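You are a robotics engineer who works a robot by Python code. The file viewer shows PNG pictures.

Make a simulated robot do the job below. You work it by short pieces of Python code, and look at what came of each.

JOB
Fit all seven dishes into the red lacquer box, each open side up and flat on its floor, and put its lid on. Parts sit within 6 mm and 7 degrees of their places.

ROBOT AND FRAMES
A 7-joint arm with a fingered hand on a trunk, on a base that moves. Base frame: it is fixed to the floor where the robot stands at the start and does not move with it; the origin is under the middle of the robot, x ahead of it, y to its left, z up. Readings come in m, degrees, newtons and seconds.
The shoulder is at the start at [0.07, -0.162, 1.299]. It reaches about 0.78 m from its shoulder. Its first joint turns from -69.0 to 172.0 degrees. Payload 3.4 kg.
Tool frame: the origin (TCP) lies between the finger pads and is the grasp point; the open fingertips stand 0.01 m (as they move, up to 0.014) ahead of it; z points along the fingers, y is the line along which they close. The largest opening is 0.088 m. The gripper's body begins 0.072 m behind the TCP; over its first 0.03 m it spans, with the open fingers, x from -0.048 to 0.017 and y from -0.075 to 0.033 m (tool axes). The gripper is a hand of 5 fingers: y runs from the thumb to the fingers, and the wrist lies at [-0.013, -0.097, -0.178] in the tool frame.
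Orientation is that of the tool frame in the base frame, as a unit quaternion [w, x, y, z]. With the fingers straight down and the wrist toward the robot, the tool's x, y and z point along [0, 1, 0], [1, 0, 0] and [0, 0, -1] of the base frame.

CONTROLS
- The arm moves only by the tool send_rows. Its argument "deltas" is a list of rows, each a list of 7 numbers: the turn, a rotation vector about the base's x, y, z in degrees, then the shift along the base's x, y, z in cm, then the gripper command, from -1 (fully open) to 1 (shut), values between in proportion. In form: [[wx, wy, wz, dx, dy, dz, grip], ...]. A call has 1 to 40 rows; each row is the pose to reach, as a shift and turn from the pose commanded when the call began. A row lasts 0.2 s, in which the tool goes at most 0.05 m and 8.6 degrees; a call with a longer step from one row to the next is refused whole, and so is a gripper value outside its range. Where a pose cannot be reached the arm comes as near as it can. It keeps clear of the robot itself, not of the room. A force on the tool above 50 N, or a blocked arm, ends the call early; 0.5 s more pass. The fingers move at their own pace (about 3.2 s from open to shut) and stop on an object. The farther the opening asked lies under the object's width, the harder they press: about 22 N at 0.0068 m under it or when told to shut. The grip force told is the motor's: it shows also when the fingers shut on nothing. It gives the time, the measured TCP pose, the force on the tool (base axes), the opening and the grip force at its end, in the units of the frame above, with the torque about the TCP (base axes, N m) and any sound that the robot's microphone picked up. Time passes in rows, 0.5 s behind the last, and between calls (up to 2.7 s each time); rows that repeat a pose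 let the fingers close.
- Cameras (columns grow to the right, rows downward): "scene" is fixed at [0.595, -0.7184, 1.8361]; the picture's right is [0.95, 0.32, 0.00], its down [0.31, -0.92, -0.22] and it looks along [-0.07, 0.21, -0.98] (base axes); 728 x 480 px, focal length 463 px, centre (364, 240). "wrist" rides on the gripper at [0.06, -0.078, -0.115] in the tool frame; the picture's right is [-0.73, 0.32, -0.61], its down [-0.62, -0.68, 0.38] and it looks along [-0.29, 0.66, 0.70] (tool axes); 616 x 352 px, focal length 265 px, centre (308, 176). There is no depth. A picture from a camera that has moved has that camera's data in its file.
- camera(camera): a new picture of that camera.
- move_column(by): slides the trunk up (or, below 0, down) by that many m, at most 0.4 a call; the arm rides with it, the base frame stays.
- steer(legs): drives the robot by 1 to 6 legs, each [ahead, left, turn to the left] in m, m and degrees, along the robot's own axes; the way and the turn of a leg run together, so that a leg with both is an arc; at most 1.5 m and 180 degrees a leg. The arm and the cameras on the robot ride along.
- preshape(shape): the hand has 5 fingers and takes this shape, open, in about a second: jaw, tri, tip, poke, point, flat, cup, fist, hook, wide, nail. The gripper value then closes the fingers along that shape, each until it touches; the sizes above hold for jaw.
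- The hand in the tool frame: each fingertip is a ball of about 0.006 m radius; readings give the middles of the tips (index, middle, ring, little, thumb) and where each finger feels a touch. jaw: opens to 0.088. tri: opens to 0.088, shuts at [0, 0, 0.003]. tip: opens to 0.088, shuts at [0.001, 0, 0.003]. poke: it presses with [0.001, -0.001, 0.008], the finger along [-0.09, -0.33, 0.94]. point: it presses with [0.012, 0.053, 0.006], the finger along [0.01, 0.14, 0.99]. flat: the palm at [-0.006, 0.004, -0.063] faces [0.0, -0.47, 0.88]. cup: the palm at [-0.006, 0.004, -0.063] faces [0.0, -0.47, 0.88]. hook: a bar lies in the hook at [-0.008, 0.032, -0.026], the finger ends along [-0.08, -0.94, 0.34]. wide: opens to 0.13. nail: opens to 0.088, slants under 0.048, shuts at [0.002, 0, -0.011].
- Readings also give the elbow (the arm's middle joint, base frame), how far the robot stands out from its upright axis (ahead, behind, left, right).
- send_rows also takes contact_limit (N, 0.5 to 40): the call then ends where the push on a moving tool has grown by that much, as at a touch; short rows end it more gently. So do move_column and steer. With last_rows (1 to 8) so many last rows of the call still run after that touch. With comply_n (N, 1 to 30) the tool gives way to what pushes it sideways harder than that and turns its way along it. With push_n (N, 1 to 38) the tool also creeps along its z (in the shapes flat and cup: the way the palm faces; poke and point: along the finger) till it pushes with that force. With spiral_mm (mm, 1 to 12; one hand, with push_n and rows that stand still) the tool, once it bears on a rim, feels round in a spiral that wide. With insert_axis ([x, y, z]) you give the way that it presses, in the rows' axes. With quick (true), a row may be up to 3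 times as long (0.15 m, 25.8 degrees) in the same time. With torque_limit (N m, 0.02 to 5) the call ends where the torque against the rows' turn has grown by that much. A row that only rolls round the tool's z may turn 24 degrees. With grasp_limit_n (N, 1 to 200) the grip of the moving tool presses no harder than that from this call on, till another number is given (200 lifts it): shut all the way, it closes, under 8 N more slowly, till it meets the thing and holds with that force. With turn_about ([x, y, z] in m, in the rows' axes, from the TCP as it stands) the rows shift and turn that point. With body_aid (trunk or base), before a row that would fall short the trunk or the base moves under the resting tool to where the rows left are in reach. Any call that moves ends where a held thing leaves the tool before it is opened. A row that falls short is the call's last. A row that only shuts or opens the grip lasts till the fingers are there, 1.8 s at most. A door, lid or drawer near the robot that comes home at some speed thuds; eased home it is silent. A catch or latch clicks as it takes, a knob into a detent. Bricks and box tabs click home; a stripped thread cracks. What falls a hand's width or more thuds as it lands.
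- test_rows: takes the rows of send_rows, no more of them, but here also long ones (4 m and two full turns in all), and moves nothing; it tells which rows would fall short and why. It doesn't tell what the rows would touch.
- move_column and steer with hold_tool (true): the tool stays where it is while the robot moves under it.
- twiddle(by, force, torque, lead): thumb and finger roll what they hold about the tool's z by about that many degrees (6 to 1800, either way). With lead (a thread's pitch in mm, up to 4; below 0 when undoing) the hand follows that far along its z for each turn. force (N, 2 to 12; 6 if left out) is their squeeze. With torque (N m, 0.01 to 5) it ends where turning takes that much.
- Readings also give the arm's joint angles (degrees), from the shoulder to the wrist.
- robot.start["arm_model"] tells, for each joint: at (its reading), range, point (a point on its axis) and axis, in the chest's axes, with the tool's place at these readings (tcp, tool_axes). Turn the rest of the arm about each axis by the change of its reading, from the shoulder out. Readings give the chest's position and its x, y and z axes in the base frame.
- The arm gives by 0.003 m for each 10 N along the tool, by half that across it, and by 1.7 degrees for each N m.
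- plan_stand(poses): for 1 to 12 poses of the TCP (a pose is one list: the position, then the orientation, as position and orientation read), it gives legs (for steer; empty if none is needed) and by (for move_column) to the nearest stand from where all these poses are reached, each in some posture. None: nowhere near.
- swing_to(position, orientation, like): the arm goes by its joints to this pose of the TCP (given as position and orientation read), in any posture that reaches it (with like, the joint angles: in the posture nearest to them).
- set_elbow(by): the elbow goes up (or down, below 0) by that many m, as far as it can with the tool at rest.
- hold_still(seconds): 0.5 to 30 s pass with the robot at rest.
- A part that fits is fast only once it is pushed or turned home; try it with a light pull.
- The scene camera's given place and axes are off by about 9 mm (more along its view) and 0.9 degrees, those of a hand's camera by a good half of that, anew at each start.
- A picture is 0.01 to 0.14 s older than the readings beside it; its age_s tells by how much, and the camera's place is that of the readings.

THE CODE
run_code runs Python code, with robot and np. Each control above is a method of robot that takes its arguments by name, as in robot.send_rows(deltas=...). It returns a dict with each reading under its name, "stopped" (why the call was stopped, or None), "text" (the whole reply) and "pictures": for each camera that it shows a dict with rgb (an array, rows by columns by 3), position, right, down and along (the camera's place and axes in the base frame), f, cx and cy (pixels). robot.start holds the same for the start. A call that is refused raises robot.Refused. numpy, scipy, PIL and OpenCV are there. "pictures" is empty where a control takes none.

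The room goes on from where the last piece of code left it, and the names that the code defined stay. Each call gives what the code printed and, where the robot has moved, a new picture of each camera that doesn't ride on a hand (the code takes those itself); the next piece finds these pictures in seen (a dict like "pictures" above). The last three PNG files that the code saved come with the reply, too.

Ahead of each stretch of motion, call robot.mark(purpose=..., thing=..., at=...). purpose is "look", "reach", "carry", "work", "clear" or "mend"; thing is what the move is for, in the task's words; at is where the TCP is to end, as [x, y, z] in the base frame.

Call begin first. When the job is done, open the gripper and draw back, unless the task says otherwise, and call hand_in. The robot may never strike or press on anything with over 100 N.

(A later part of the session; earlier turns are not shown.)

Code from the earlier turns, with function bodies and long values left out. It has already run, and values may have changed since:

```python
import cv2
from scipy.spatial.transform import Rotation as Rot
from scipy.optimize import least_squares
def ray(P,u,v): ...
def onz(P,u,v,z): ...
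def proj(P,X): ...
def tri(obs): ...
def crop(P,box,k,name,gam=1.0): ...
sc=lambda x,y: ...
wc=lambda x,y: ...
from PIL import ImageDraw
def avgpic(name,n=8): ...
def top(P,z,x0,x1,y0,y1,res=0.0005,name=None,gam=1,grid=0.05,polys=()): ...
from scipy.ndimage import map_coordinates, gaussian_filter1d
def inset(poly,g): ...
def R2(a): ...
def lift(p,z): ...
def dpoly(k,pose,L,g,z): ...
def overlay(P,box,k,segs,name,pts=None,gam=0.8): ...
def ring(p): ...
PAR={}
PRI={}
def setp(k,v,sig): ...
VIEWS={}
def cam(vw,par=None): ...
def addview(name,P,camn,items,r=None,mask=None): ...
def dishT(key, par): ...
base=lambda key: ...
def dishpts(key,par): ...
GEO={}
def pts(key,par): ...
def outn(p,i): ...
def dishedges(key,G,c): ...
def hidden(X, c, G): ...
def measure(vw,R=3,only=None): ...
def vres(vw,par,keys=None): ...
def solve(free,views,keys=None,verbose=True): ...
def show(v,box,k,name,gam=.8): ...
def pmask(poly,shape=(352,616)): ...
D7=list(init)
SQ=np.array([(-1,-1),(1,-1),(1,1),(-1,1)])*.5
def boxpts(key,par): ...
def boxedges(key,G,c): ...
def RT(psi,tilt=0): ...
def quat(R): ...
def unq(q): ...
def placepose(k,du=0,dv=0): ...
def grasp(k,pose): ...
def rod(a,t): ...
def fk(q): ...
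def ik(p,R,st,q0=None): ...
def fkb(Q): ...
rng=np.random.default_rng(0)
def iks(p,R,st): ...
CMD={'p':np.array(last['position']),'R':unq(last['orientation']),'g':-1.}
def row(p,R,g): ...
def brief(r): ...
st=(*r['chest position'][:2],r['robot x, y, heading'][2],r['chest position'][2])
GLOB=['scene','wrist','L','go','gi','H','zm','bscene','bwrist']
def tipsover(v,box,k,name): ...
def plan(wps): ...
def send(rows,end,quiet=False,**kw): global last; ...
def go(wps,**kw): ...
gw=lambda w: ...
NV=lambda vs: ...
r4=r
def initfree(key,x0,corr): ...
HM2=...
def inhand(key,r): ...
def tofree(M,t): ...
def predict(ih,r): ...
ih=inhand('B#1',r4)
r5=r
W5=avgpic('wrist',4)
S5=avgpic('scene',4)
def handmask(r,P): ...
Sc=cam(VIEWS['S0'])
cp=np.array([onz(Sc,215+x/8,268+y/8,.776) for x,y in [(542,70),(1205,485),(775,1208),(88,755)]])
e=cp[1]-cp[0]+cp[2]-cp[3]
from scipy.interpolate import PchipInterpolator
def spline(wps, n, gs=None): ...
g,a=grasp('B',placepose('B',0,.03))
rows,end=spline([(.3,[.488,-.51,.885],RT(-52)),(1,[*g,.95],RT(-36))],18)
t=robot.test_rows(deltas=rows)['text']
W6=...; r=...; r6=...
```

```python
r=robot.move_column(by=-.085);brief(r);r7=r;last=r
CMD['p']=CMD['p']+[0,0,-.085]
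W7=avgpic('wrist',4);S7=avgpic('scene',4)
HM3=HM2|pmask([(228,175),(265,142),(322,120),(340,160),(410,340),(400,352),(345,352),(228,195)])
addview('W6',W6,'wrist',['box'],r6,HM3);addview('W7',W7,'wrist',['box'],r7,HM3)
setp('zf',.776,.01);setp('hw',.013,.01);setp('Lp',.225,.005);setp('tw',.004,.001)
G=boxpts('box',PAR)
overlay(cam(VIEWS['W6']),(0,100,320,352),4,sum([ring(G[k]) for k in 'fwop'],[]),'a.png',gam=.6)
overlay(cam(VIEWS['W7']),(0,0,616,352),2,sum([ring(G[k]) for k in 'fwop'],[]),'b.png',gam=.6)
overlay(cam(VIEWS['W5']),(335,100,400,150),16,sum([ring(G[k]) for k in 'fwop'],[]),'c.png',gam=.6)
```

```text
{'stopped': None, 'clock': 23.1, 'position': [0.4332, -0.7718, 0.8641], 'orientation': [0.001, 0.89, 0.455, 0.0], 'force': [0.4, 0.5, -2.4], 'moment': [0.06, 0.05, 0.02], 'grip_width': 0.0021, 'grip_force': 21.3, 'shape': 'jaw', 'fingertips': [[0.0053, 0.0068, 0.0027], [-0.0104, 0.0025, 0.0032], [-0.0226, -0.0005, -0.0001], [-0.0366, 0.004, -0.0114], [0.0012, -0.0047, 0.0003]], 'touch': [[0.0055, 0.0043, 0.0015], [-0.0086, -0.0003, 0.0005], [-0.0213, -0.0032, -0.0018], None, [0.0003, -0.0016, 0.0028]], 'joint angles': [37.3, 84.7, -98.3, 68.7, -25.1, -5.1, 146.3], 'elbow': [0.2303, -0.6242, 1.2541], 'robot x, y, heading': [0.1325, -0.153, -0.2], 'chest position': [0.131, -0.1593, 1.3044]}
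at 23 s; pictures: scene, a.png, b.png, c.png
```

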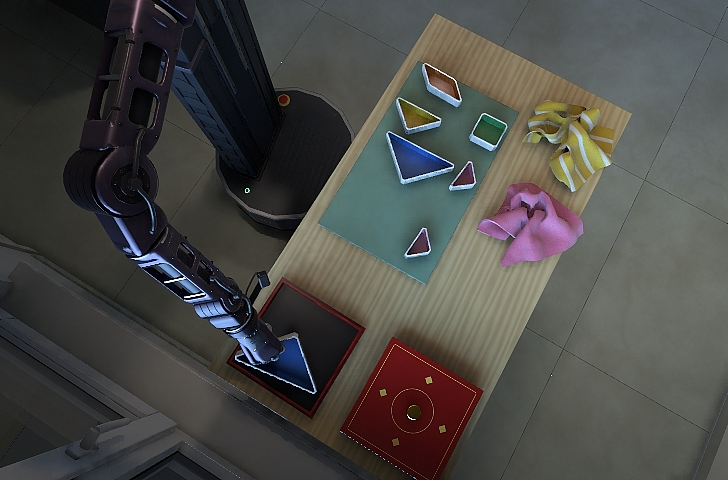

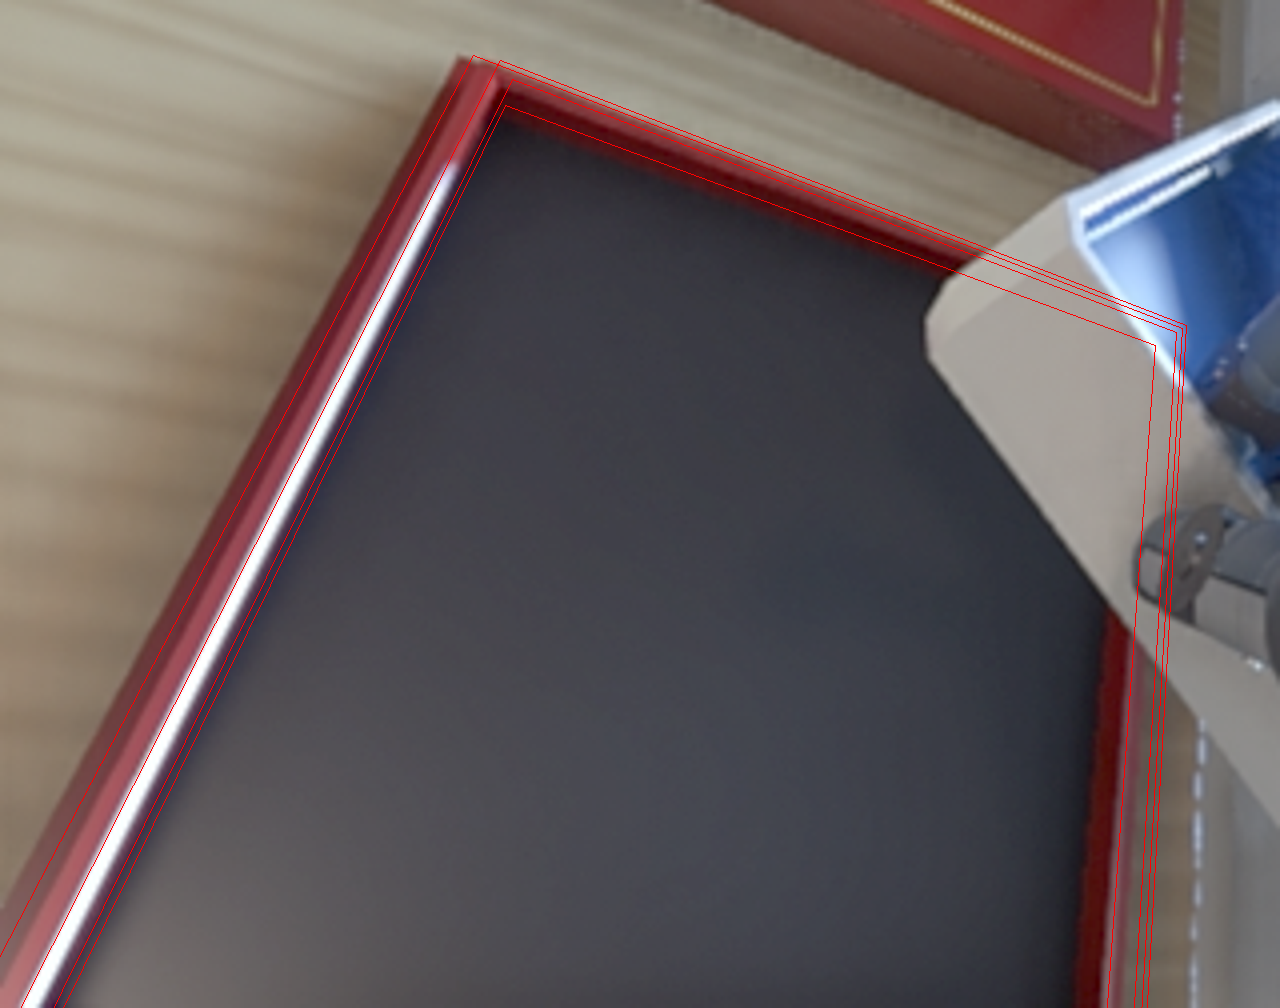

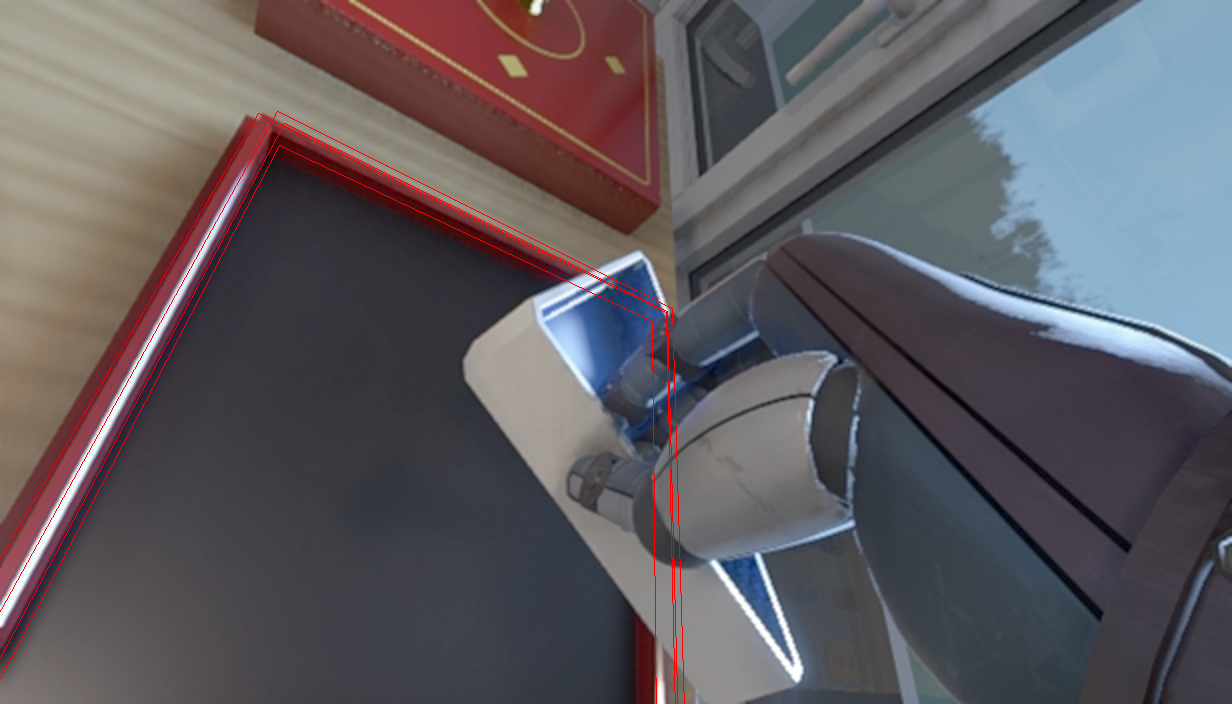

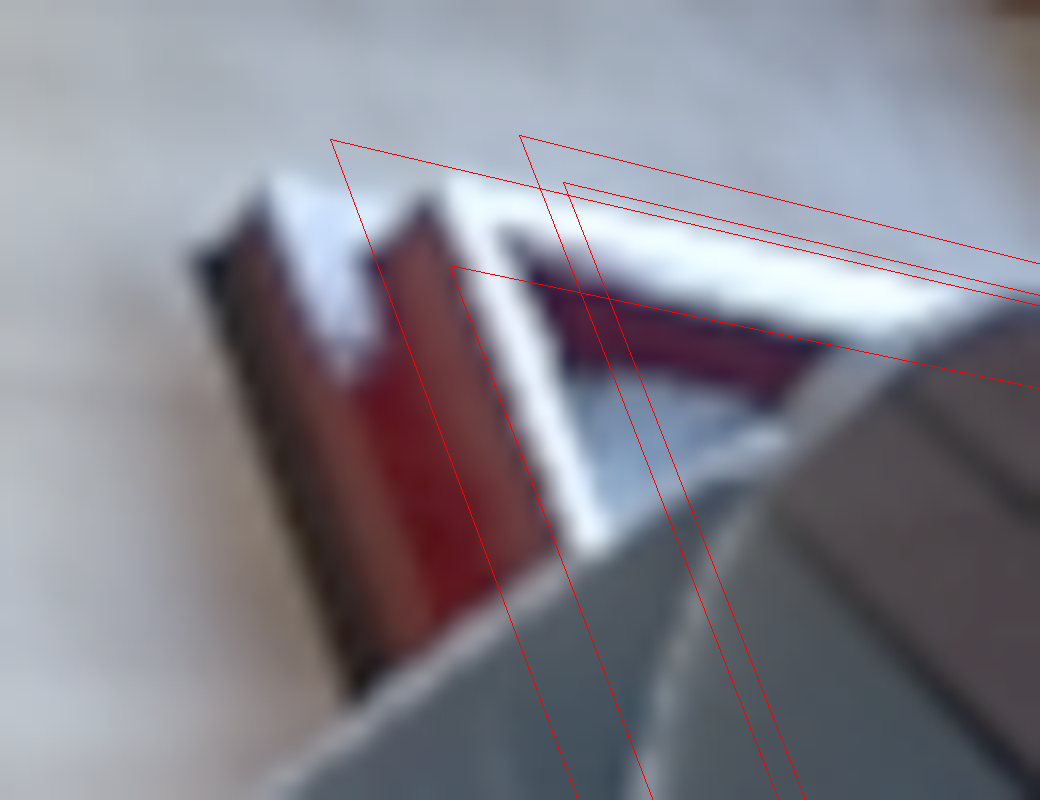

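```python
def boxpts(key,par):
    q=par[key];f=lambda L,z:lift(SQ*L@R2(q[2]).T+q[:2],z);zf=par['zf'][0];zw=zf+par['hw'][0];Lb=par['Lb'][0]
    return {'f':f(Lb,zf),'w':f(Lb,zw),'o':f(Lb+2*par['tw'][0],zw),'p':f(par['Lp'][0],zf+par['hp'][0]),'q':f(par['Lp'][0],par['zm'][0]-par['tm'][0])}
BE={}
CUR={'v':None}
def boxedges(key,G,c): return BE[CUR['v']]
GEO['box']=(boxpts,boxedges)
_measure=measure
def meas(v,R=3,only=None): CUR['v']=v;_measure(VIEWS[v],R,only)
setp('tm',.002,.0015);setp('hp',.004,.003);setp('hw',.011,.004);setp('zf',.773,.01);setp('tw',.003,.002)
BOXP=['box','Lb','Lp','tw','hw','hp','zf','tm']
corr=[('W5',k,2,(335+x/16,100+y/16)) for k,(x,y) in dict(q=(190,255),p=(272,172),o=(442,175),w=(497,228)).items()]+[('W6',k,2,(x/4,100+y/4)) for k,(x,y) in dict(p=(460,57),w=(497,88),f=(497,120)).items()]+[('S0','p',i,(215+x/8,268+y/8)) for i,(x,y) in zip((3,2,1,0),[(542,70),(1205,485),(775,1208),(88,755)])]
fr=BOXP;sg=np.concatenate([PRI[k][1] for k in fr]);m0=np.concatenate([PRI[k][0] for k in fr]);ix=np.r_[0,np.cumsum([len(PAR[k]) for k in fr])]
def un(x): x=m0+x*sg;par=dict(PAR);par.update({k:x[ix[i]:ix[i+1]] for i,k in enumerate(fr)});return par
def f(x): par=un(x);G=boxpts('box',par);return np.concatenate([proj(cam(VIEWS[v]),G[k][i])-uv for v,k,i,uv in corr]+[x*.5])
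so=least_squares(f,m0*0);PAR.update(un(so.x));print(so.fun.round(1));print({k:PAR[k].round(4) for k in fr})
G=boxpts('box',PAR)
overlay(cam(VIEWS['W7']),(60,40,260,200),6,[],'a.png',gam=.6)
overlay(cam(VIEWS['W6']),(0,100,320,352),4,sum([ring(G[k]) for k in 'fwop'],[]),'b.png',gam=.6)
def prof(v,A,B,f0,f1,R=8):
    P=cam(VIEWS[v]);a,b=proj(P,np.array([A+(B-A)*f0,A+(B-A)*f1]));e=(b-a)/np.linalg.norm(b-a);nn=np.array([-e[1],e[0]])
    q=(a+(b-a)*np.linspace(0,1,30)[:,None])[:,None]+nn*np.arange(-R,R+.1,.5)[:,None]
    print(np.array([map_coordinates(P['f32'][...,c],[q[...,1]-.5,q[...,0]-.5],order=1).mean(0) for c in range(2)]).round().astype(int))
for i in range(4): prof('S0',*ring(G['w'])[i],.2,.8,7)
prof('W7',*ring(G['w'])[1],.6,.9,9)
```

```text
[ 0.4 -1.5  0.6 -0.4  0.2 -0.1 -0.1 -0.2  0.3  1.   0.7  0.6 -1.  -0.3 -0.4 -0.7  0.6 -0.8  0.3 -0.5  0.2  0.3 -0.   0.   0.   0.1  0.2  0.4  0.4 -0.1 -0.2
  2.4]
{'box': array([  0.4652,  -0.7737, -13.4134]), 'Lb': array([0.2044]), 'Lp': array([0.2269]), 'tw': array([0.0045]), 'hw': array([0.0141]), 'hp': array([0.0034]), 'zf': array([0.7686]), 'tm': array([0.0091])}
[[14 14 14 13 13 12 12 12 12 12 13 15 18 23 32 47 56 56 54 51 42 31 24 26 41 56 59 56 54]
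 [13 13 13 12 12 12 11 11 10 10  9  7  5  3  7 16 20 18 16 15  9  3  1  8 27 44 49 47 46]]
[[19 19 19 19 18 18 18 17 17 17 18 19 22 28 38 52 66 70 67 56 47 42 37 33 49 73 83 80 76]
 [19 18 18 18 18 17 17 17 16 16 15 14 11  9 10 17 24 26 23 14  9  7  6  8 31 61 76 76 75]]
[[41 41 41 41 40 40 40 40 41 42 45 51 62 75 85 92 92 82 68 59 55 53 55 68 79 82 81 80 81]
 [39 39 39 39 39 38 38 38 38 37 34 32 32 35 37 40 42 37 29 27 28 30 35 50 63 66 66 66 66]]
[[ 28  28  27  27  26  25  25  25  26  28  29  27  27  35  52  71  86  89  79  61  48  61  93 110 109 104 103 104 105]
 [ 27  26  26  25  25  24  24  24  23  22  19  12   4   4  12  24  33  36  28  16  12  34  74  98 102 100 100 101 103]]
[[ 24  25  26  27  27  28  28  28  29  29  30  30  30  31  31  33  37  44  53  62  68  72  76  80  82  83  84  90  99 109 114 114 112 109 106 103 100]
 [  2   2   2   2   2   2   2   2   2   2   2   2   2   2   1   1   2   5  10  15  17  17  18  19  21  24  32  45  64  83  97 104 105 103 101  98  96]]
at 23 s; pictures: a.png, b.png
```

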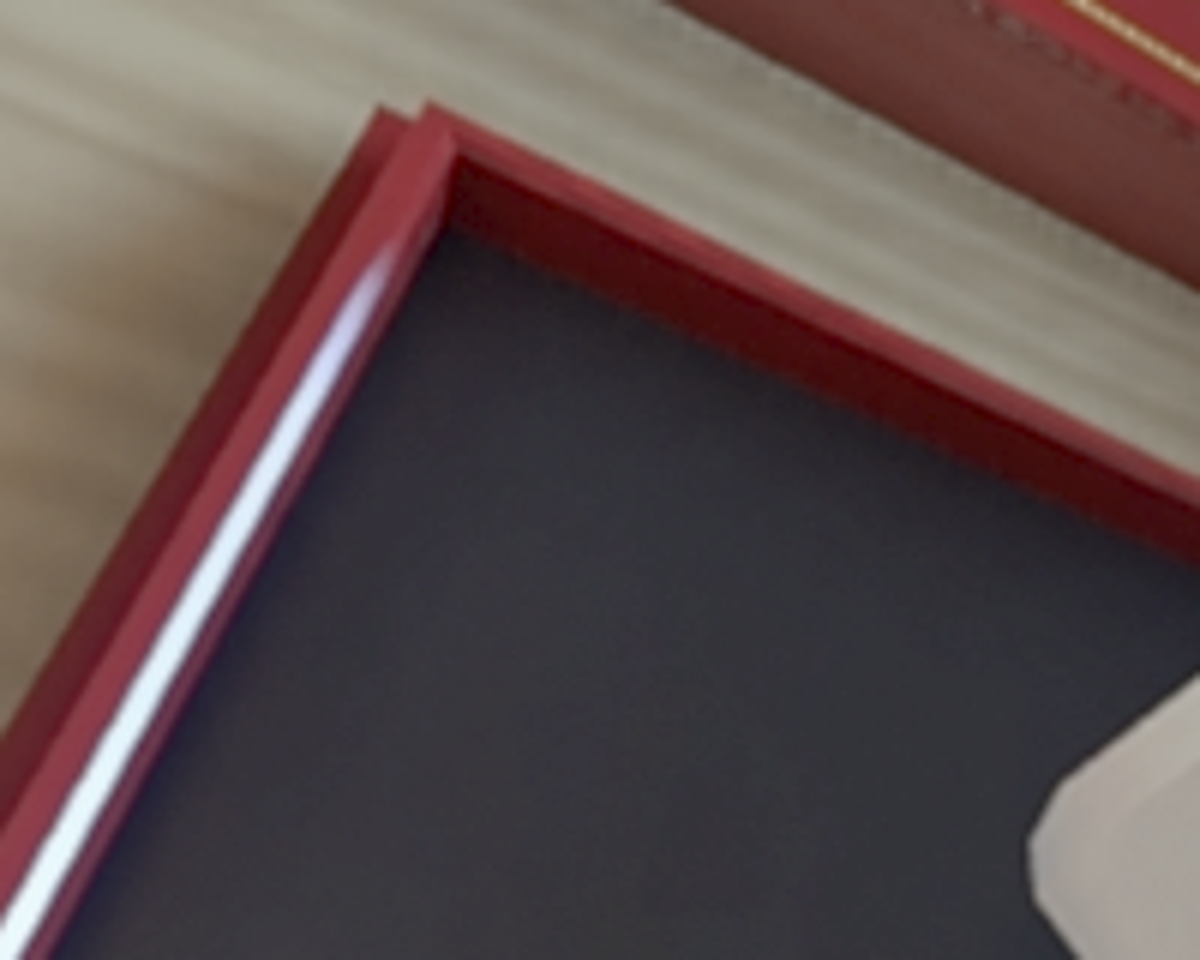

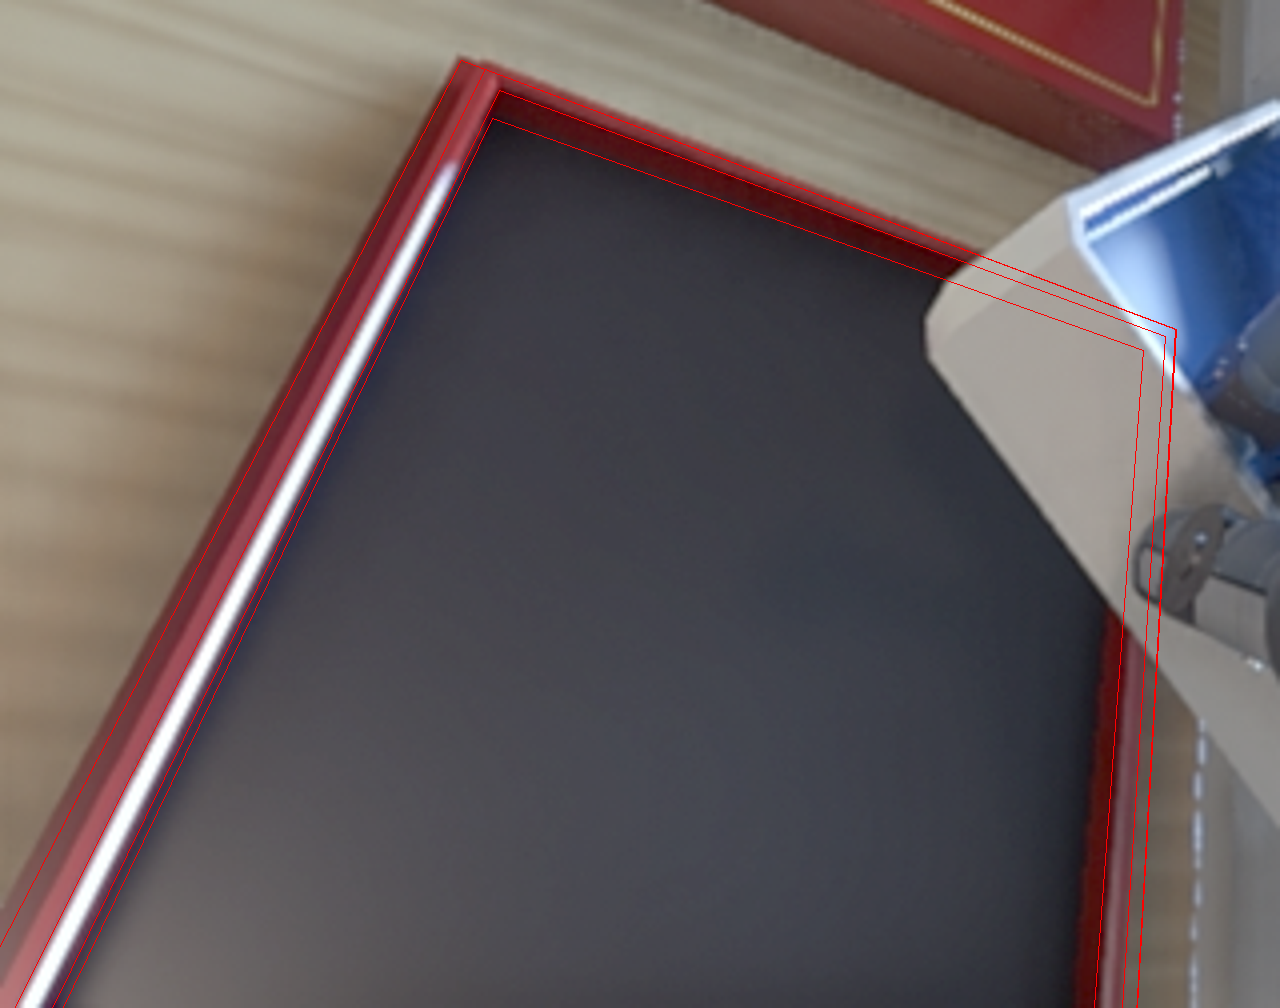

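```python
C_=lambda v:cam(VIEWS[v])
print(tri([(C_('W1'),195.5,244.5),(C_('S0'),300+92/5,40+917/5),(C_('W0'),110+1013/5,1162/5)]))
print(tri([(C_('W1'),302.5,144),(C_('S0'),300+627/5,40+1220/5),(C_('W2'),1017/4,20+162/4),(C_('W4'),140+352/3,106/3)]))
setp('tm',.008,.01);setp('tw',.003,.002);PRI['zf']=(np.array([.769]),np.array([.01]));PRI['hw']=(np.array([.015]),np.array([.01]))
for v in('W6','W7'): BE[v]=[('w',2,1,'white'),('o',2,-1,'white'),('p',2,-1,'red'),('f',1,1,'red'),('w',1,1,'lum'),('o',1,-1,'dark'),('f',0,1,'red'),('w',0,1,'lum')]
BE['W7'].append(('f',2,1,'red'))
BE['S0']=[('p',i,-1,'dark') for i in range(4)]+[('w',0,1,'lum'),('w',3,1,'lum'),('w',1,1,'lum')]
for v in('W2','W3','W4','W5'): BE[v]=[('q',2,-1,'dark'),('o',2,-1,'white'),('w',2,1,'white'),('w',1,1,'white')]
BV=['S0','W2','W3','W4','W5','W6','W7']
for v in BV:
    if 'box' not in VIEWS[v]['items']: VIEWS[v]['items'].append('box')
_vres=vres
def vres(vw,par,keys=None):
    P=cam(vw,par);GG={};out=[];bb=par['b'+vw['cam']][0]
    for key,rg,i,s,ty,q in vw['obs']:
        if keys and key not in keys: continue
        if key not in GG: GG[key]={k:proj(P,v) for k,v in pts(key,par).items()}
        p=GG[key][rg];a,b=p[i],p[(i+1)%len(p)];e=(b-a)/np.hypot(*(b-a))
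        out.append(s*((q-a)@[-e[1],e[0]])-bb*{'white':1,'wall':.7,'lum':.7,'dark':-.7,'red':0}[ty])
    return out
CAL=['S0','W0','W1','W2','W3','W4','W5','W6','W7']
for R_ in(2.5,1.5):
    for v in BV: meas(v,min(R_,1.5) if v=='S0' else R_,['box'])
    solve(BOXP,BV,['box'],verbose=False)
solve(D7+GLOB+BOXP+NV(CAL),CAL,D7+['box'])
for v in BV: print(v,[(o[1],o[2],round(float(np.median(x)),2)) for o,x in zip(VIEWS[v]['obs'],vres(VIEWS[v],PAR)) if o[0]=='box'])
show('W7',(0,40,360,352),3,'a.png',.6)
```

```text
(array([ 0.4191869 , -0.49085979,  0.76426648]), [array([-0.7,  0.4]), array([ 0.4, -0. ]), array([0.4, 0.2])])
(array([ 0.7022418 , -0.55148176,  0.76611645]), [array([ 0.6, -0.1]), array([ 0.1, -0.2]), array([-0.5,  0.1]), array([0.2, 1. ])])
B [  0.5272  -0.4561 -12.5165] +- [0.0006 0.0006 0.1187]
b [  0.5909  -0.2769 168.9776] +- [0.0008 0.0007 0.1429]
Y [  0.5604  -0.1691 168.6568] +- [0.0009 0.0008 0.239 ]
s1 [   0.6599   -0.4735 -106.8447] +- [0.0007 0.0007 0.189 ]
s2 [   0.7162   -0.2833 -109.5769] +- [0.0009 0.0009 0.4435]
G [  0.7405  -0.1502 -11.4393] +- [0.0011 0.001  0.5736]
O [  0.5971  -0.0639 -14.3648] +- [0.0012 0.0011 0.2688]
scene [ 0.0064 -0.0051  0.0015 -0.6965  0.3495  0.6702] +- [0.0033 0.0028 0.0039 0.1398 0.1781 0.0922]
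wrist [ 0.0028 -0.0007  0.0069  0.3604 -0.1372 -0.2184] +- [0.0024 0.0017 0.0028 0.0868 0.0873 0.0777]
L [0.2007] +- [0.0006]
go [0.0012] +- [0.0001]
gi [0.0039] +- [0.0001]
H [0.0262] +- [0.0002]
zm [0.7714] +- [0.0039]
bscene [-0.2154] +- [0.0331]
bwrist [-0.5505] +- [0.0369]
box [  0.4652  -0.7735 -13.5659] +- [0.0006 0.0006 0.1292]
Lb [0.2062] +- [0.0005]
Lp [0.2271] +- [0.0006]
tw [0.0017] +- [0.0001]
hw [0.0152] +- [0.0003]
hp [0.0088] +- [0.0017]
zf [0.7673] +- [0.004]
tm [0.0115] +- [0.0005]
n_W0 [ 0.     -0.      0.0002 -0.032   0.0625 -0.0699] +- [0.0004 0.0004 0.0003 0.0711 0.065  0.065 ]
n_W1 [-0.      0.0002 -0.0002  0.0127  0.0446 -0.0167] +- [0.0003 0.0004 0.0003 0.0682 0.0674 0.0597]
n_W2 [ 0.0004 -0.0003 -0.0002 -0.0455 -0.0694  0.0155] +- [0.0003 0.0003 0.0003 0.0856 0.0723 0.0582]
n_W3 [-0.0006  0.      0.0007 -0.0622  0.0472  0.0077] +- [0.0003 0.0002 0.0003 0.0677 0.0694 0.0587]
n_W4 [ 0.0002  0.0006 -0.0006  0.1176  0.0812  0.1066] +- [0.0003 0.0003 0.0003 0.0756 0.0846 0.0872]
n_W5 [ 0.0001 -0.0002  0.0007 -0.1165 -0.117  -0.0378] +- [0.0003 0.0003 0.0003 0.0775 0.0841 0.0872]
n_W6 [-0.0001  0.0002 -0.0005  0.0493  0.0257  0.0102] +- [0.0004 0.0003 0.0004 0.0869 0.0851 0.0784]
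n_W7 [ 0.0001 -0.0005  0.0001 -0.0133 -0.037   0.0106] +- [0.0004 0.0003 0.0004 0.0905 0.0909 0.0806]
{'S0': (1206, 0.15), 'W0': (568, 0.09), 'W1': (758, 0.1), 'W2': (458, 0.17), 'W3': (349, 0.12), 'W4': (204, 0.14), 'W5': (223, 0.18), 'W6': (246, 0.09), 'W7': (184, 0.14)}
S0 [('p', 0, -0.13), ('p', 1, 0.07), ('p', 2, 0.4), ('p', 3, 0.34), ('w', 0, -0.22), ('w', 3, 0.18), ('w', 1, -0.09)]
W2 []
W3 [('q', 2, -0.19), ('w', 1, 0.09)]
W4 [('q', 2, 0.11), ('o', 2, -0.03)]
W5 [('q', 2, 0.04), ('o', 2, -0.19)]
W6 [('w', 2, 0.0), ('o', 2, 0.13), ('p', 2, -0.18), ('f', 1, 0.07), ('w', 1, 0.12), ('o', 1, 0.91), ('w', 0, 0.16)]
W7 [('w', 2, 0.18), ('o', 2, -0.13), ('p', 2, 0.04), ('f', 1, 0.02), ('w', 1, -0.09), ('f', 2, -0.41)]
at 23 s; pictures: a.png
```

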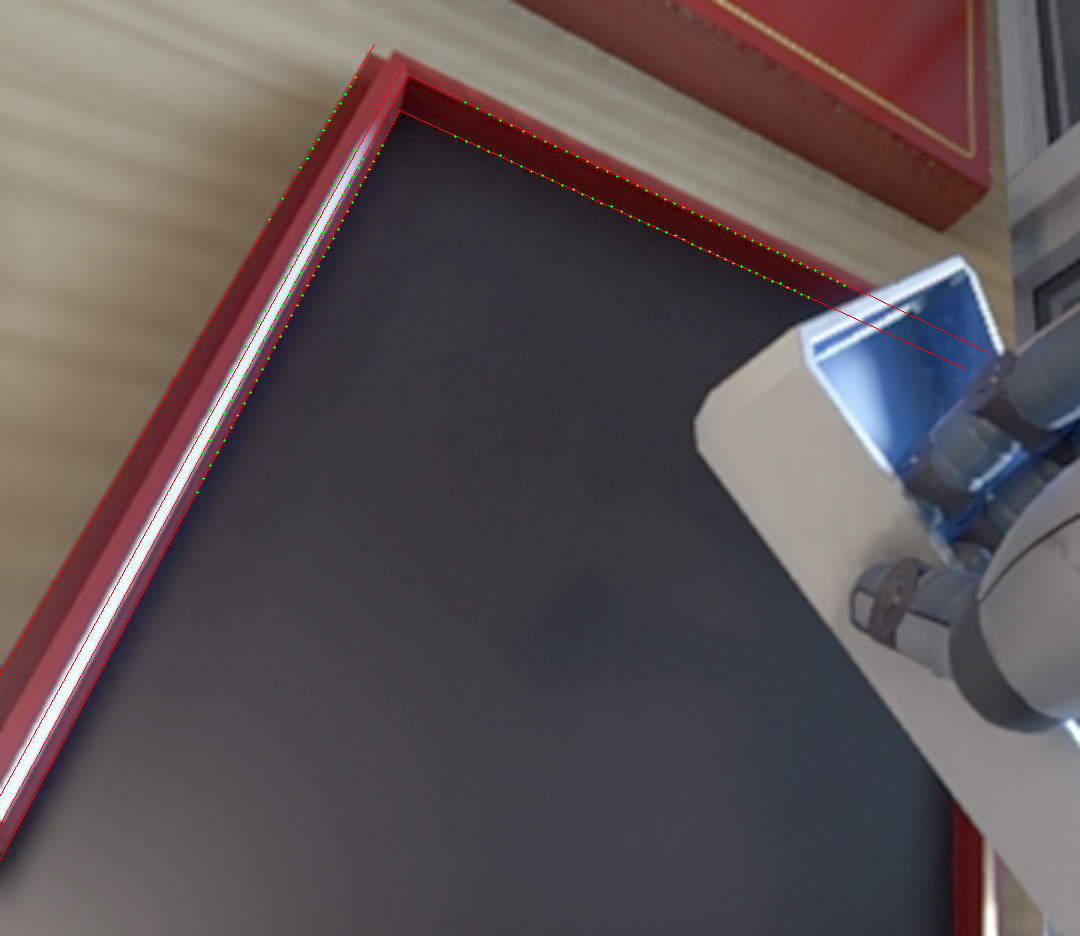

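```python
setp('ft',.0065,.0015)
def dishT(key,par):
    q=par[key]
    if '#' in key: return Rot.from_rotvec(np.radians([q[4],q[5],0])).as_matrix()@Rot.from_euler('z',q[2],degrees=True).as_matrix(),np.array([q[0],q[1],q[3]])
    z=(par['zf']+par['ft'] if '@' in key else par['zm'])[0]+par['H'][0]
    M=np.eye(3);M[:2,:2]=R2(q[2]);return M,np.array([q[0],q[1],z])
NPIC=[7]
def snap(r,held=None,x0=None,others=(),corr=None,mask=None,Rs=(8,4,2,1.5),fitothers=(),pics=None):
    NPIC[0]+=1;n=NPIC[0];w,s='W%d'%n,'S%d'%n;key=held+'#%d'%n if held else None;items=([key] if held else [])+list(others)
    Pw,Ps=pics or (avgpic('wrist',4),avgpic('scene',4))
    addview(w,Pw,'wrist',items,r,HM2 if mask is None else mask);addview(s,Ps,'scene',items,None,handmask(r,C_('S0')))
    if held: initfree(key,np.array(x0,float),[({'W':w,'S':s}[a],b,c) for a,b,c in corr or []])
    refit(n,key,Rs,fitothers);return key
def refit(n,key,Rs=(8,4,2,1.5),fitothers=()):
    w,s='W%d'%n,'S%d'%n
    for R_ in Rs:
        meas(w,R_);meas(s,min(R_,3) if R_>4 else 1.5);solve(([key] if key else [])+list(fitothers)+['n_'+w],[w,s],verbose=R_==Rs[-1])
    try: show(w,(0,0,480,352),2,'a.png')
    except Exception: crop(VIEWS[w]['P'],(0,0,480,352),2,'a.png',.8)
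    c=proj(C_('S0'),np.array(VIEWS[w]['r']['position']));c=c if np.hypot(*(c-[296,346]))>90 else np.array([296,346]);c=c.astype(int)
    try: show(s,(c[0]-76,c[1]-76,c[0]+76,c[1]+76),6,'b.png',.7)
    except Exception: crop(VIEWS[s]['P'],(c[0]-76,c[1]-76,c[0]+76,c[1]+76),6,'b.png',.7)
def inbox(q,k):
    t=placepose(k);d=R2(-PAR['box'][2])@(q[:2]-t[:2]);return np.r_[d*1000,(q[2]-t[2]+180)%360-180].round(1)
key=snap(r7,'B',predict(inhand('B#2',r5),r7),corr=[('S',0,(235,358)),('S',1,(317,394)),('S',2,(296,334)),('W',2,(267,154)),('W',1,(321,127)),('W',0,(400,340))],Rs=(4,2,1.5),pics=(W7,S7))
print(inbox(PAR[key],'B'),pts(key,PAR)['b'])
```

```text
B#8 [ 0.4613 -0.8124 -8.6076  0.8553 17.3075 11.7176] +- [0.0004 0.0003 0.1638 0.0006 0.2184 0.1492]
n_W8 [-0.0006 -0.0012  0.0002 -0.0326  0.0011 -0.0713] +- [0.0003 0.0003 0.0004 0.0994 0.0999 0.0939]
{'W8': (112, 0.21), 'S8': (103, 0.23)}
[ 5.4 28.1  5. ] [[ 0.35649455 -0.82425712  0.84588485]
 [ 0.54424948 -0.84621567  0.79874419]
 [ 0.46759193 -0.74282205  0.84785171]]
at 23 s; pictures: a.png, b.png
```

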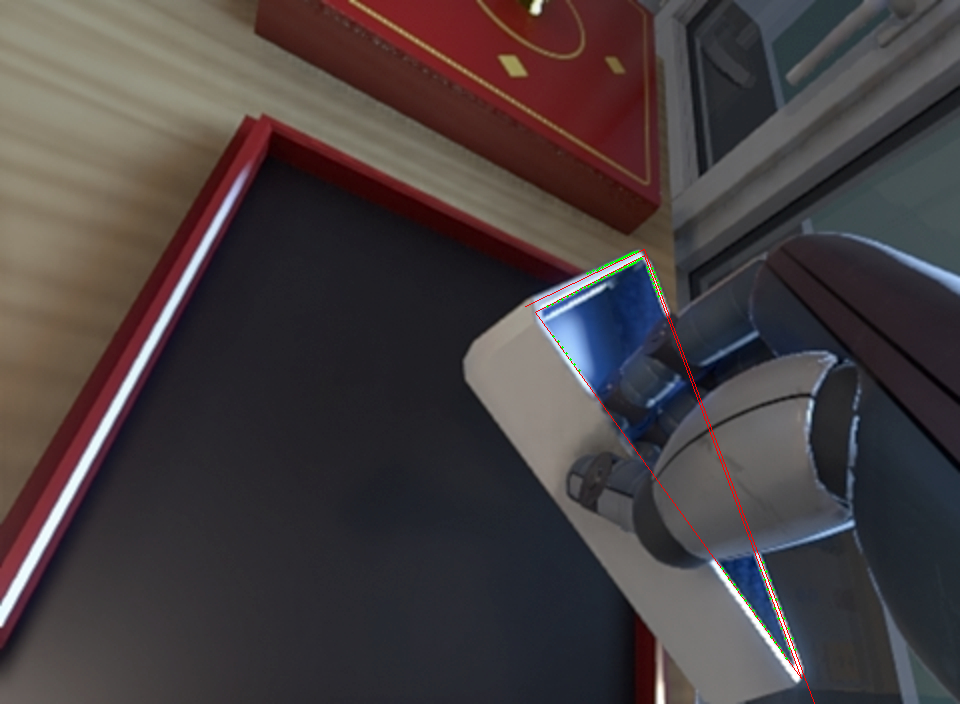

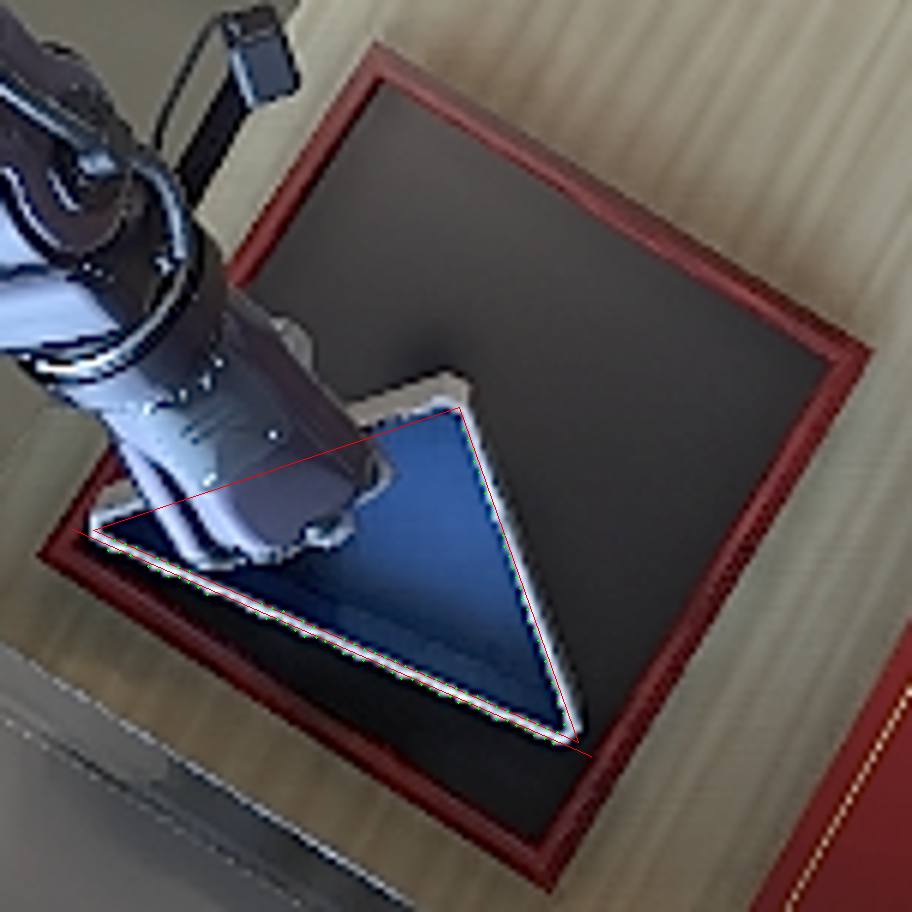

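```python
def toolfor(q,t,z):
    da=(t[2]-q[2]+180)%360-180
    return np.r_[t[:2]+R2(da)@(CMD['p'][:2]-q[:2]),z],Rot.from_euler('z',da,degrees=True)*CMD['R']
q=PAR[key];tg=placepose('B',0,.014);p_,R_=toolfor(q,tg,.797)
robot.mark(purpose='carry',thing='large blue triangular dish',at=[*map(float,p_[:2]),.792])
rows,end=spline([(.4,[*(p_[:2]*.7+CMD['p'][:2]*.3),.835],R_),(1,p_,R_)],12)
print(robot.test_rows(deltas=rows)['text'])
r=send(rows,end,quiet=True)
r=go([([*p_[:2],.7915],None,1,3)],contact_limit=3)
key=snap(r,'B',[*tg,.800,0,0]);print(inbox(PAR[key],'B'))
```

```text
every row is in reach
fingertips at the last pose, as now bent (base frame): [[0.437, -0.783, 0.793], [0.424, -0.792, 0.793], [0.414, -0.799, 0.796], [0.408, -0.812, 0.807], [0.425, -0.778, 0.795]]
{'stopped': None, 'position': [0.4289, -0.7818, 0.7957], 'force': [-1.0, -0.7, -1.3], 'moment': [0.01, -0.02, 0.0], 'grip_width': 0.0024, 'grip_force': 22.0, 'joint angles': [12.4, 69.7, -68.4, 48.0, -37.0, -0.4, 153.6]} ['touch: [[0.0038, 0.0031, 0.0008], [-0.0078, -0.0007, 0.0028], [-0.0224, -0.004, -0.0016], -, [-0.0012, -0.0019, 0.0021]]']
err mm [ 0.2  0.4 -1.3] deg [ 0.05 -0.1  -0.01]
clock: 27.8
position: [0.4283, -0.7826, 0.7908]
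orientation: [0.0, 0.91, 0.415, 0.0]
force: [-0.1, 0.4, -1.8]
moment: [-0.02, -0.01, -0.04]
grip_width: 0.0021
grip_force: 21.6
shape: jaw
fingertips: [[0.0055, 0.0048, 0.0011], [-0.009, 0.0018, 0.003], [-0.0229, -0.001, -0.0026], [-0.0366, 0.004, -0.0114], [0.0001, -0.0075, 0.0012]]
touch: [[0.0063, 0.0019, 0.0009], [-0.0078, -0.0006, 0.0032], [-0.0222, -0.004, -0.0021], -, [-0.001, -0.0031, 0.0017]]
joint angles: [11.2, 67.9, -65.0, 45.4, -37.9, 1.0, 152.2]
elbow: [0.2377, -0.5946, 1.1696]
joints allow a turn about the tool's z of: [0.0, 0.0]
trunk travel left (down, up): [-0.79, 0.15]
robot x, y, heading: [0.1325, -0.153, -0.2]
stands out: [0.337, 0.261, 0.261, 0.679]
chest position: [0.1311, -0.159, 1.3045]
chest axes: [[1.0, -0.0042, 0.0001], [0.0042, 1.0, 0.0028], [-0.0001, -0.0028, 1.0]]
err mm [-0.4 -0.4 -0.7] deg [ 0.    0.   -0.01]
B#9 [ 0.4541 -0.8242 -9.7161  0.7964  1.3607 -0.3865] +- [0.0004 0.0003 0.1763 0.0006 0.3048 0.1972]
n_W9 [-0.0003 -0.0004  0.0001 -0.0011 -0.0042 -0.0157] +- [0.0003 0.0003 0.0004 0.1    0.0998 0.0944]
{'W9': (182, 0.3), 'S9': (81, 0.13)}
[ 1.2 15.   3.8]
at 28 s; pictures: scene, a.png, b.png
```

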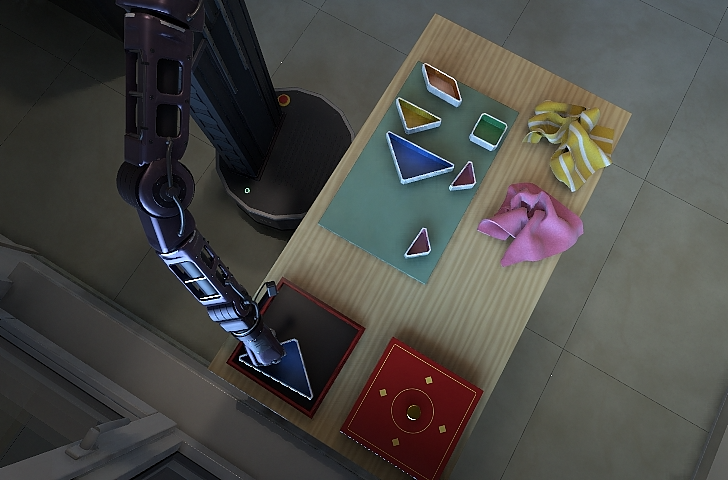

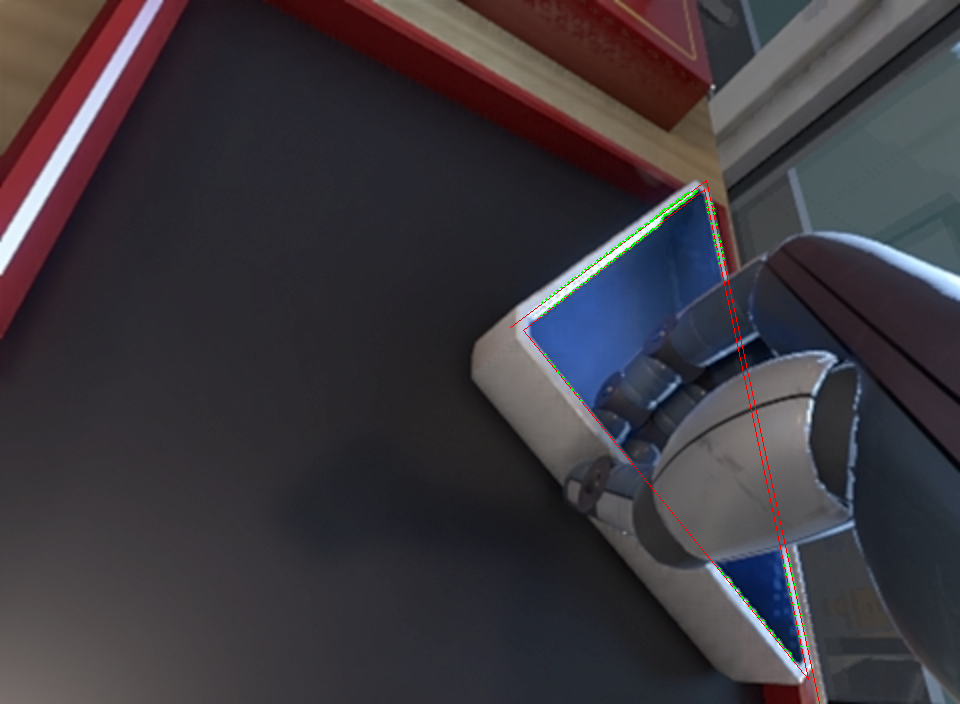

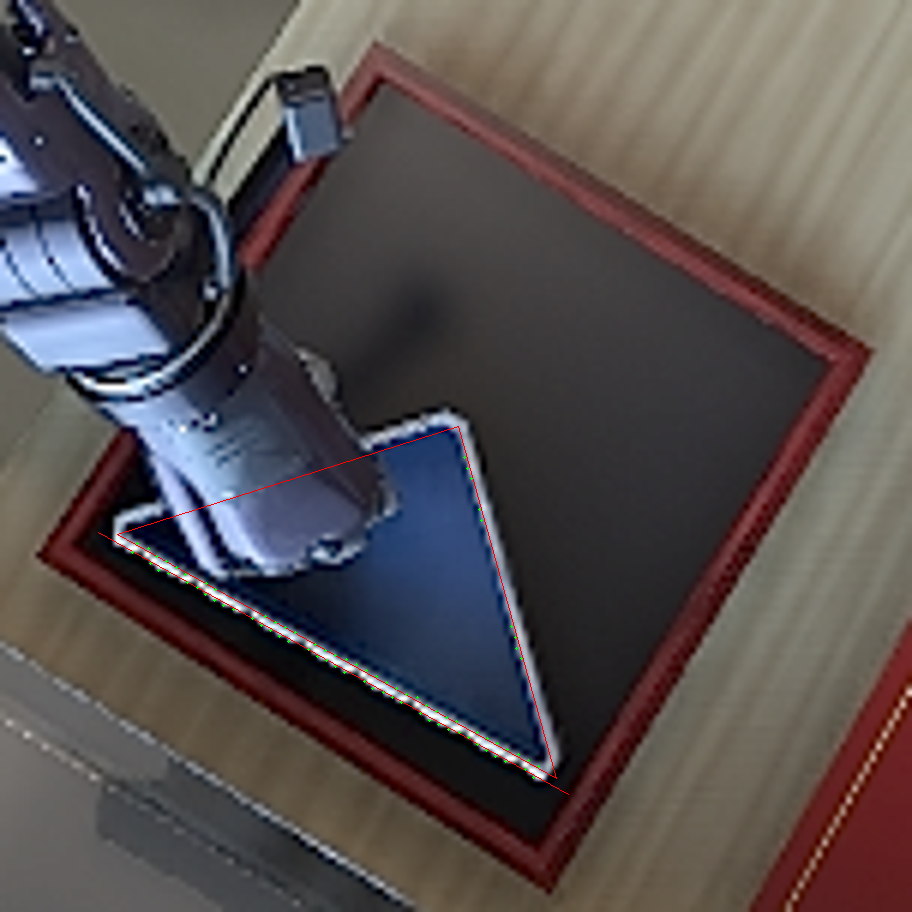

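```python
import inspect
def _measure(vw,R=3,only=None):
    P=cam(vw);I=P['f32'];Hh,Ww=I.shape[:2];c=P['position']
    vw['obs']=[o for o in vw['obs'] if only and o[0] not in only]
    GG={k:pts(k,PAR) for k in vw['items']};ss=np.arange(-R-3,R+3.01,.25)
    for key,G in GG.items():
        if only and key not in only: continue
        dish=base(key) not in GEO
        for (rg,i,sg,ty) in (dishedges if dish else GEO[base(key)][1])(key,G,c):
            p=G[rg];A,B=p[i],p[(i+1)%len(p)];ln=np.linalg.norm(B-A);m=(.008 if rg=='i' else .014)/ln
            X=A+(B-A)*np.linspace(m,1-m,200)[:,None];X=X[(X-c)@P['along']>.03]
            if len(X)<4: continue
            q=proj(P,X);ok=(q[:,0]>4)&(q[:,0]<Ww-4)&(q[:,1]>4)&(q[:,1]<Hh-4);X=X[ok];q=q[ok]
            if len(X)<4: continue
            a,b=q[0],q[-1];N=int(np.clip(np.linalg.norm(b-a)/(1.2 if vw['cam']=='scene' else 2.5),4,70));jj=np.unique(np.linspace(0,len(X)-1,N).astype(int));X=X[jj];q=q[jj]
            e=(b-a)/np.linalg.norm(b-a);nn=np.array([-e[1],e[0]]);s=np.sign((proj(P,X[0]+outn(p,i)*.001)-a)@nn)*sg;ok=np.ones(len(X),bool)
            for k2,G2 in GG.items():
                if k2!=key and 't' in G2:
                    ok&=~hidden(X,c,G2)
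                    if rg!='i':
                        Xo=c+np.array([ray(P,*(z-s*nn*2.5)) for z in q])*(np.linalg.norm(X-c,axis=1)[:,None]+.06);ok&=~hidden(Xo,c,G2)
            if dish and rg=='b' and 'box' in GG and X[:,2].min()<GG['box']['w'][0,2]:
                Y=X+(c-X)*((GG['box']['w'][0,2]-X[:,2])/(c[2]-X[:,2]))[:,None];loc=lambda Z:abs((Z[:,:2]-PAR['box'][:2])@R2(PAR['box'][2])).max(1)
                ok&=(loc(Y)<.1)|(loc(X)>.13)
            if vw['mask'] is not None: ok&=~vw['mask'][np.clip(q[:,1].astype(int),0,Hh-1),np.clip(q[:,0].astype(int),0,Ww-1)]
            q=q[ok]
            if len(q)<3: continue
            g=q[:,None]+s*nn*ss[:,None]
            C=np.stack([map_coordinates(I[...,ch],[g[...,1]-.5,g[...,0]-.5],order=1,mode='nearest') for ch in range(3)],-1)
            F=C@[.3,.59,.11] if ty in('white','wall','lum') else C@[1,-1,0] if ty=='red' else -(C@[.3,.59,.11])
            D=gaussian_filter1d(F,2,axis=1,order=1)*4;out=[]
            D0=gaussian_filter1d(np.log(C.min(-1)+15),2,axis=1,order=1) if dish else D
            for j in range(len(q)):
                k=10+np.argmax(D0[j,10:-12])
                if k in(10,len(ss)-13): continue
                if dish:
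                    k2=np.argmax(D[j,k-2:k+6])
                    if k2 in(0,7): continue
                    k=k-2+k2;cc=C[j,k+3:k+6].mean(0)
                    if cc.min()<55 or cc.min()<.5*cc.max(): continue
                if D[j,k]<(10 if ty in('white','wall') else 4): continue
                if not dish and ty=='white' and C[j,k+3:k+6].mean(0).min()<125: continue
                dd=.5*(D[j,k-1]-D[j,k+1])/(D[j,k-1]-2*D[j,k]+D[j,k+1])
                out.append(q[j]+s*nn*(ss[k]+dd*.25))
            if len(out)>=4: vw['obs'].append((key,rg,i,s,ty,np.array(out)))
def vres(vw,par,keys=None):
    P=cam(vw,par);GG={};out=[];bb=par['b'+vw['cam']][0];M=np.stack([P['right'],P['down'],P['along']],1)
    for key,rg,i,s,ty,q in vw['obs']:
        if keys and key not in keys: continue
        if key not in GG: GG[key]={k:(v-P['position'])@M for k,v in pts(key,par).items()}
        p=GG[key][rg];a,b=p[i],p[(i+1)%len(p)];l=np.array([a[1]*b[2]-a[2]*b[1],a[2]*b[0]-a[0]*b[2],a[0]*b[1]-a[1]*b[0]]);l/=np.hypot(l[0],l[1])
        out.append(s*((q-[P['cx'],P['cy']])@l[:2]+l[2]*P['f'])-bb*{'white':1,'wall':.7,'lum':.7,'dark':-.7,'red':0}[ty])
    return out
def boxedges(key,G,c):
    v=CUR['v']
    if v in BE: return BE[v]
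    if v[0]=='S': return BE['S0']
    E=[]
    for i in range(4):
        if (c-G['w'][i])@outn(G['w'],i)<-.02: E+=[('f',i,1,'red'),('w',i,1,'lum')]
    return E
GEO['box']=(boxpts,boxedges)
def overlay(P,box,k,segs,name,pts=None,gam=0.8):
    im=crop(P,box,k,name,gam);d=ImageDraw.Draw(im)
    for a,b in segs:
        X=a+(b-a)*np.linspace(0,1,30)[:,None];X=X[(X-P['position'])@P['along']>.02]
        if len(X)>1: d.line(list(((proj(P,X[[0,-1]])-box[:2])*k).ravel()),fill=(255,0,255))
    if pts is not None:
        for q in (np.array(pts)-box[:2])*k: d.ellipse([q[0]-1,q[1]-1,q[0]+1,q[1]+1],fill=(0,255,0))
    im.save(name);return im
VIEWS['W9']['items'].append('box');PAR['B#9'][3]=.798
refit(9,'B#9',(5,3,1.5));print(inbox(PAR['B#9'],'B'))
def resid(v): print(v,[(o[0],o[1],o[2],len(x),round(float(np.median(x)),2)) for o,x in zip(VIEWS[v]['obs'],vres(VIEWS[v],PAR))])
resid('W9');resid('S9')
```

```text
B#9 [ 0.4532 -0.8216 -8.2753  0.7978  2.5813 -1.3211] +- [0.0003 0.0002 0.1867 0.0003 0.2828 0.1882]
n_W9 [-0.0004  0.0009 -0.      0.0863  0.0923  0.0831] +- [0.0003 0.0001 0.0003 0.0823 0.0846 0.0624]
{'W9': (408, 0.23), 'S9': (135, 0.9)}
[-0.4 17.3  5.3]
W9 [('B#9', 'i', 0, 25, 0.19), ('B#9', 't', 0, 25, 0.23), ('B#9', 'i', 1, 35, 0.44), ('B#9', 't', 1, 22, -0.31), ('B#9', 'i', 2, 40, -0.19), ('B#9', 'b', 2, 8, -0.73), ('box', 'w', 0, 5, 1.39), ('box', 'f', 1, 62, 0.31), ('box', 'w', 1, 57, -0.15), ('box', 'f', 2, 70, 0.15), ('box', 'w', 2, 58, -0.28)]
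S9 [('B#9', 'i', 0, 49, 1.23), ('B#9', 't', 0, 35, -0.82), ('B#9', 'i', 1, 41, -0.58), ('B#9', 'i', 2, 5, -0.13), ('B#9', 't', 2, 4, -0.23)]
at 28 s; pictures: a.png, b.png
```

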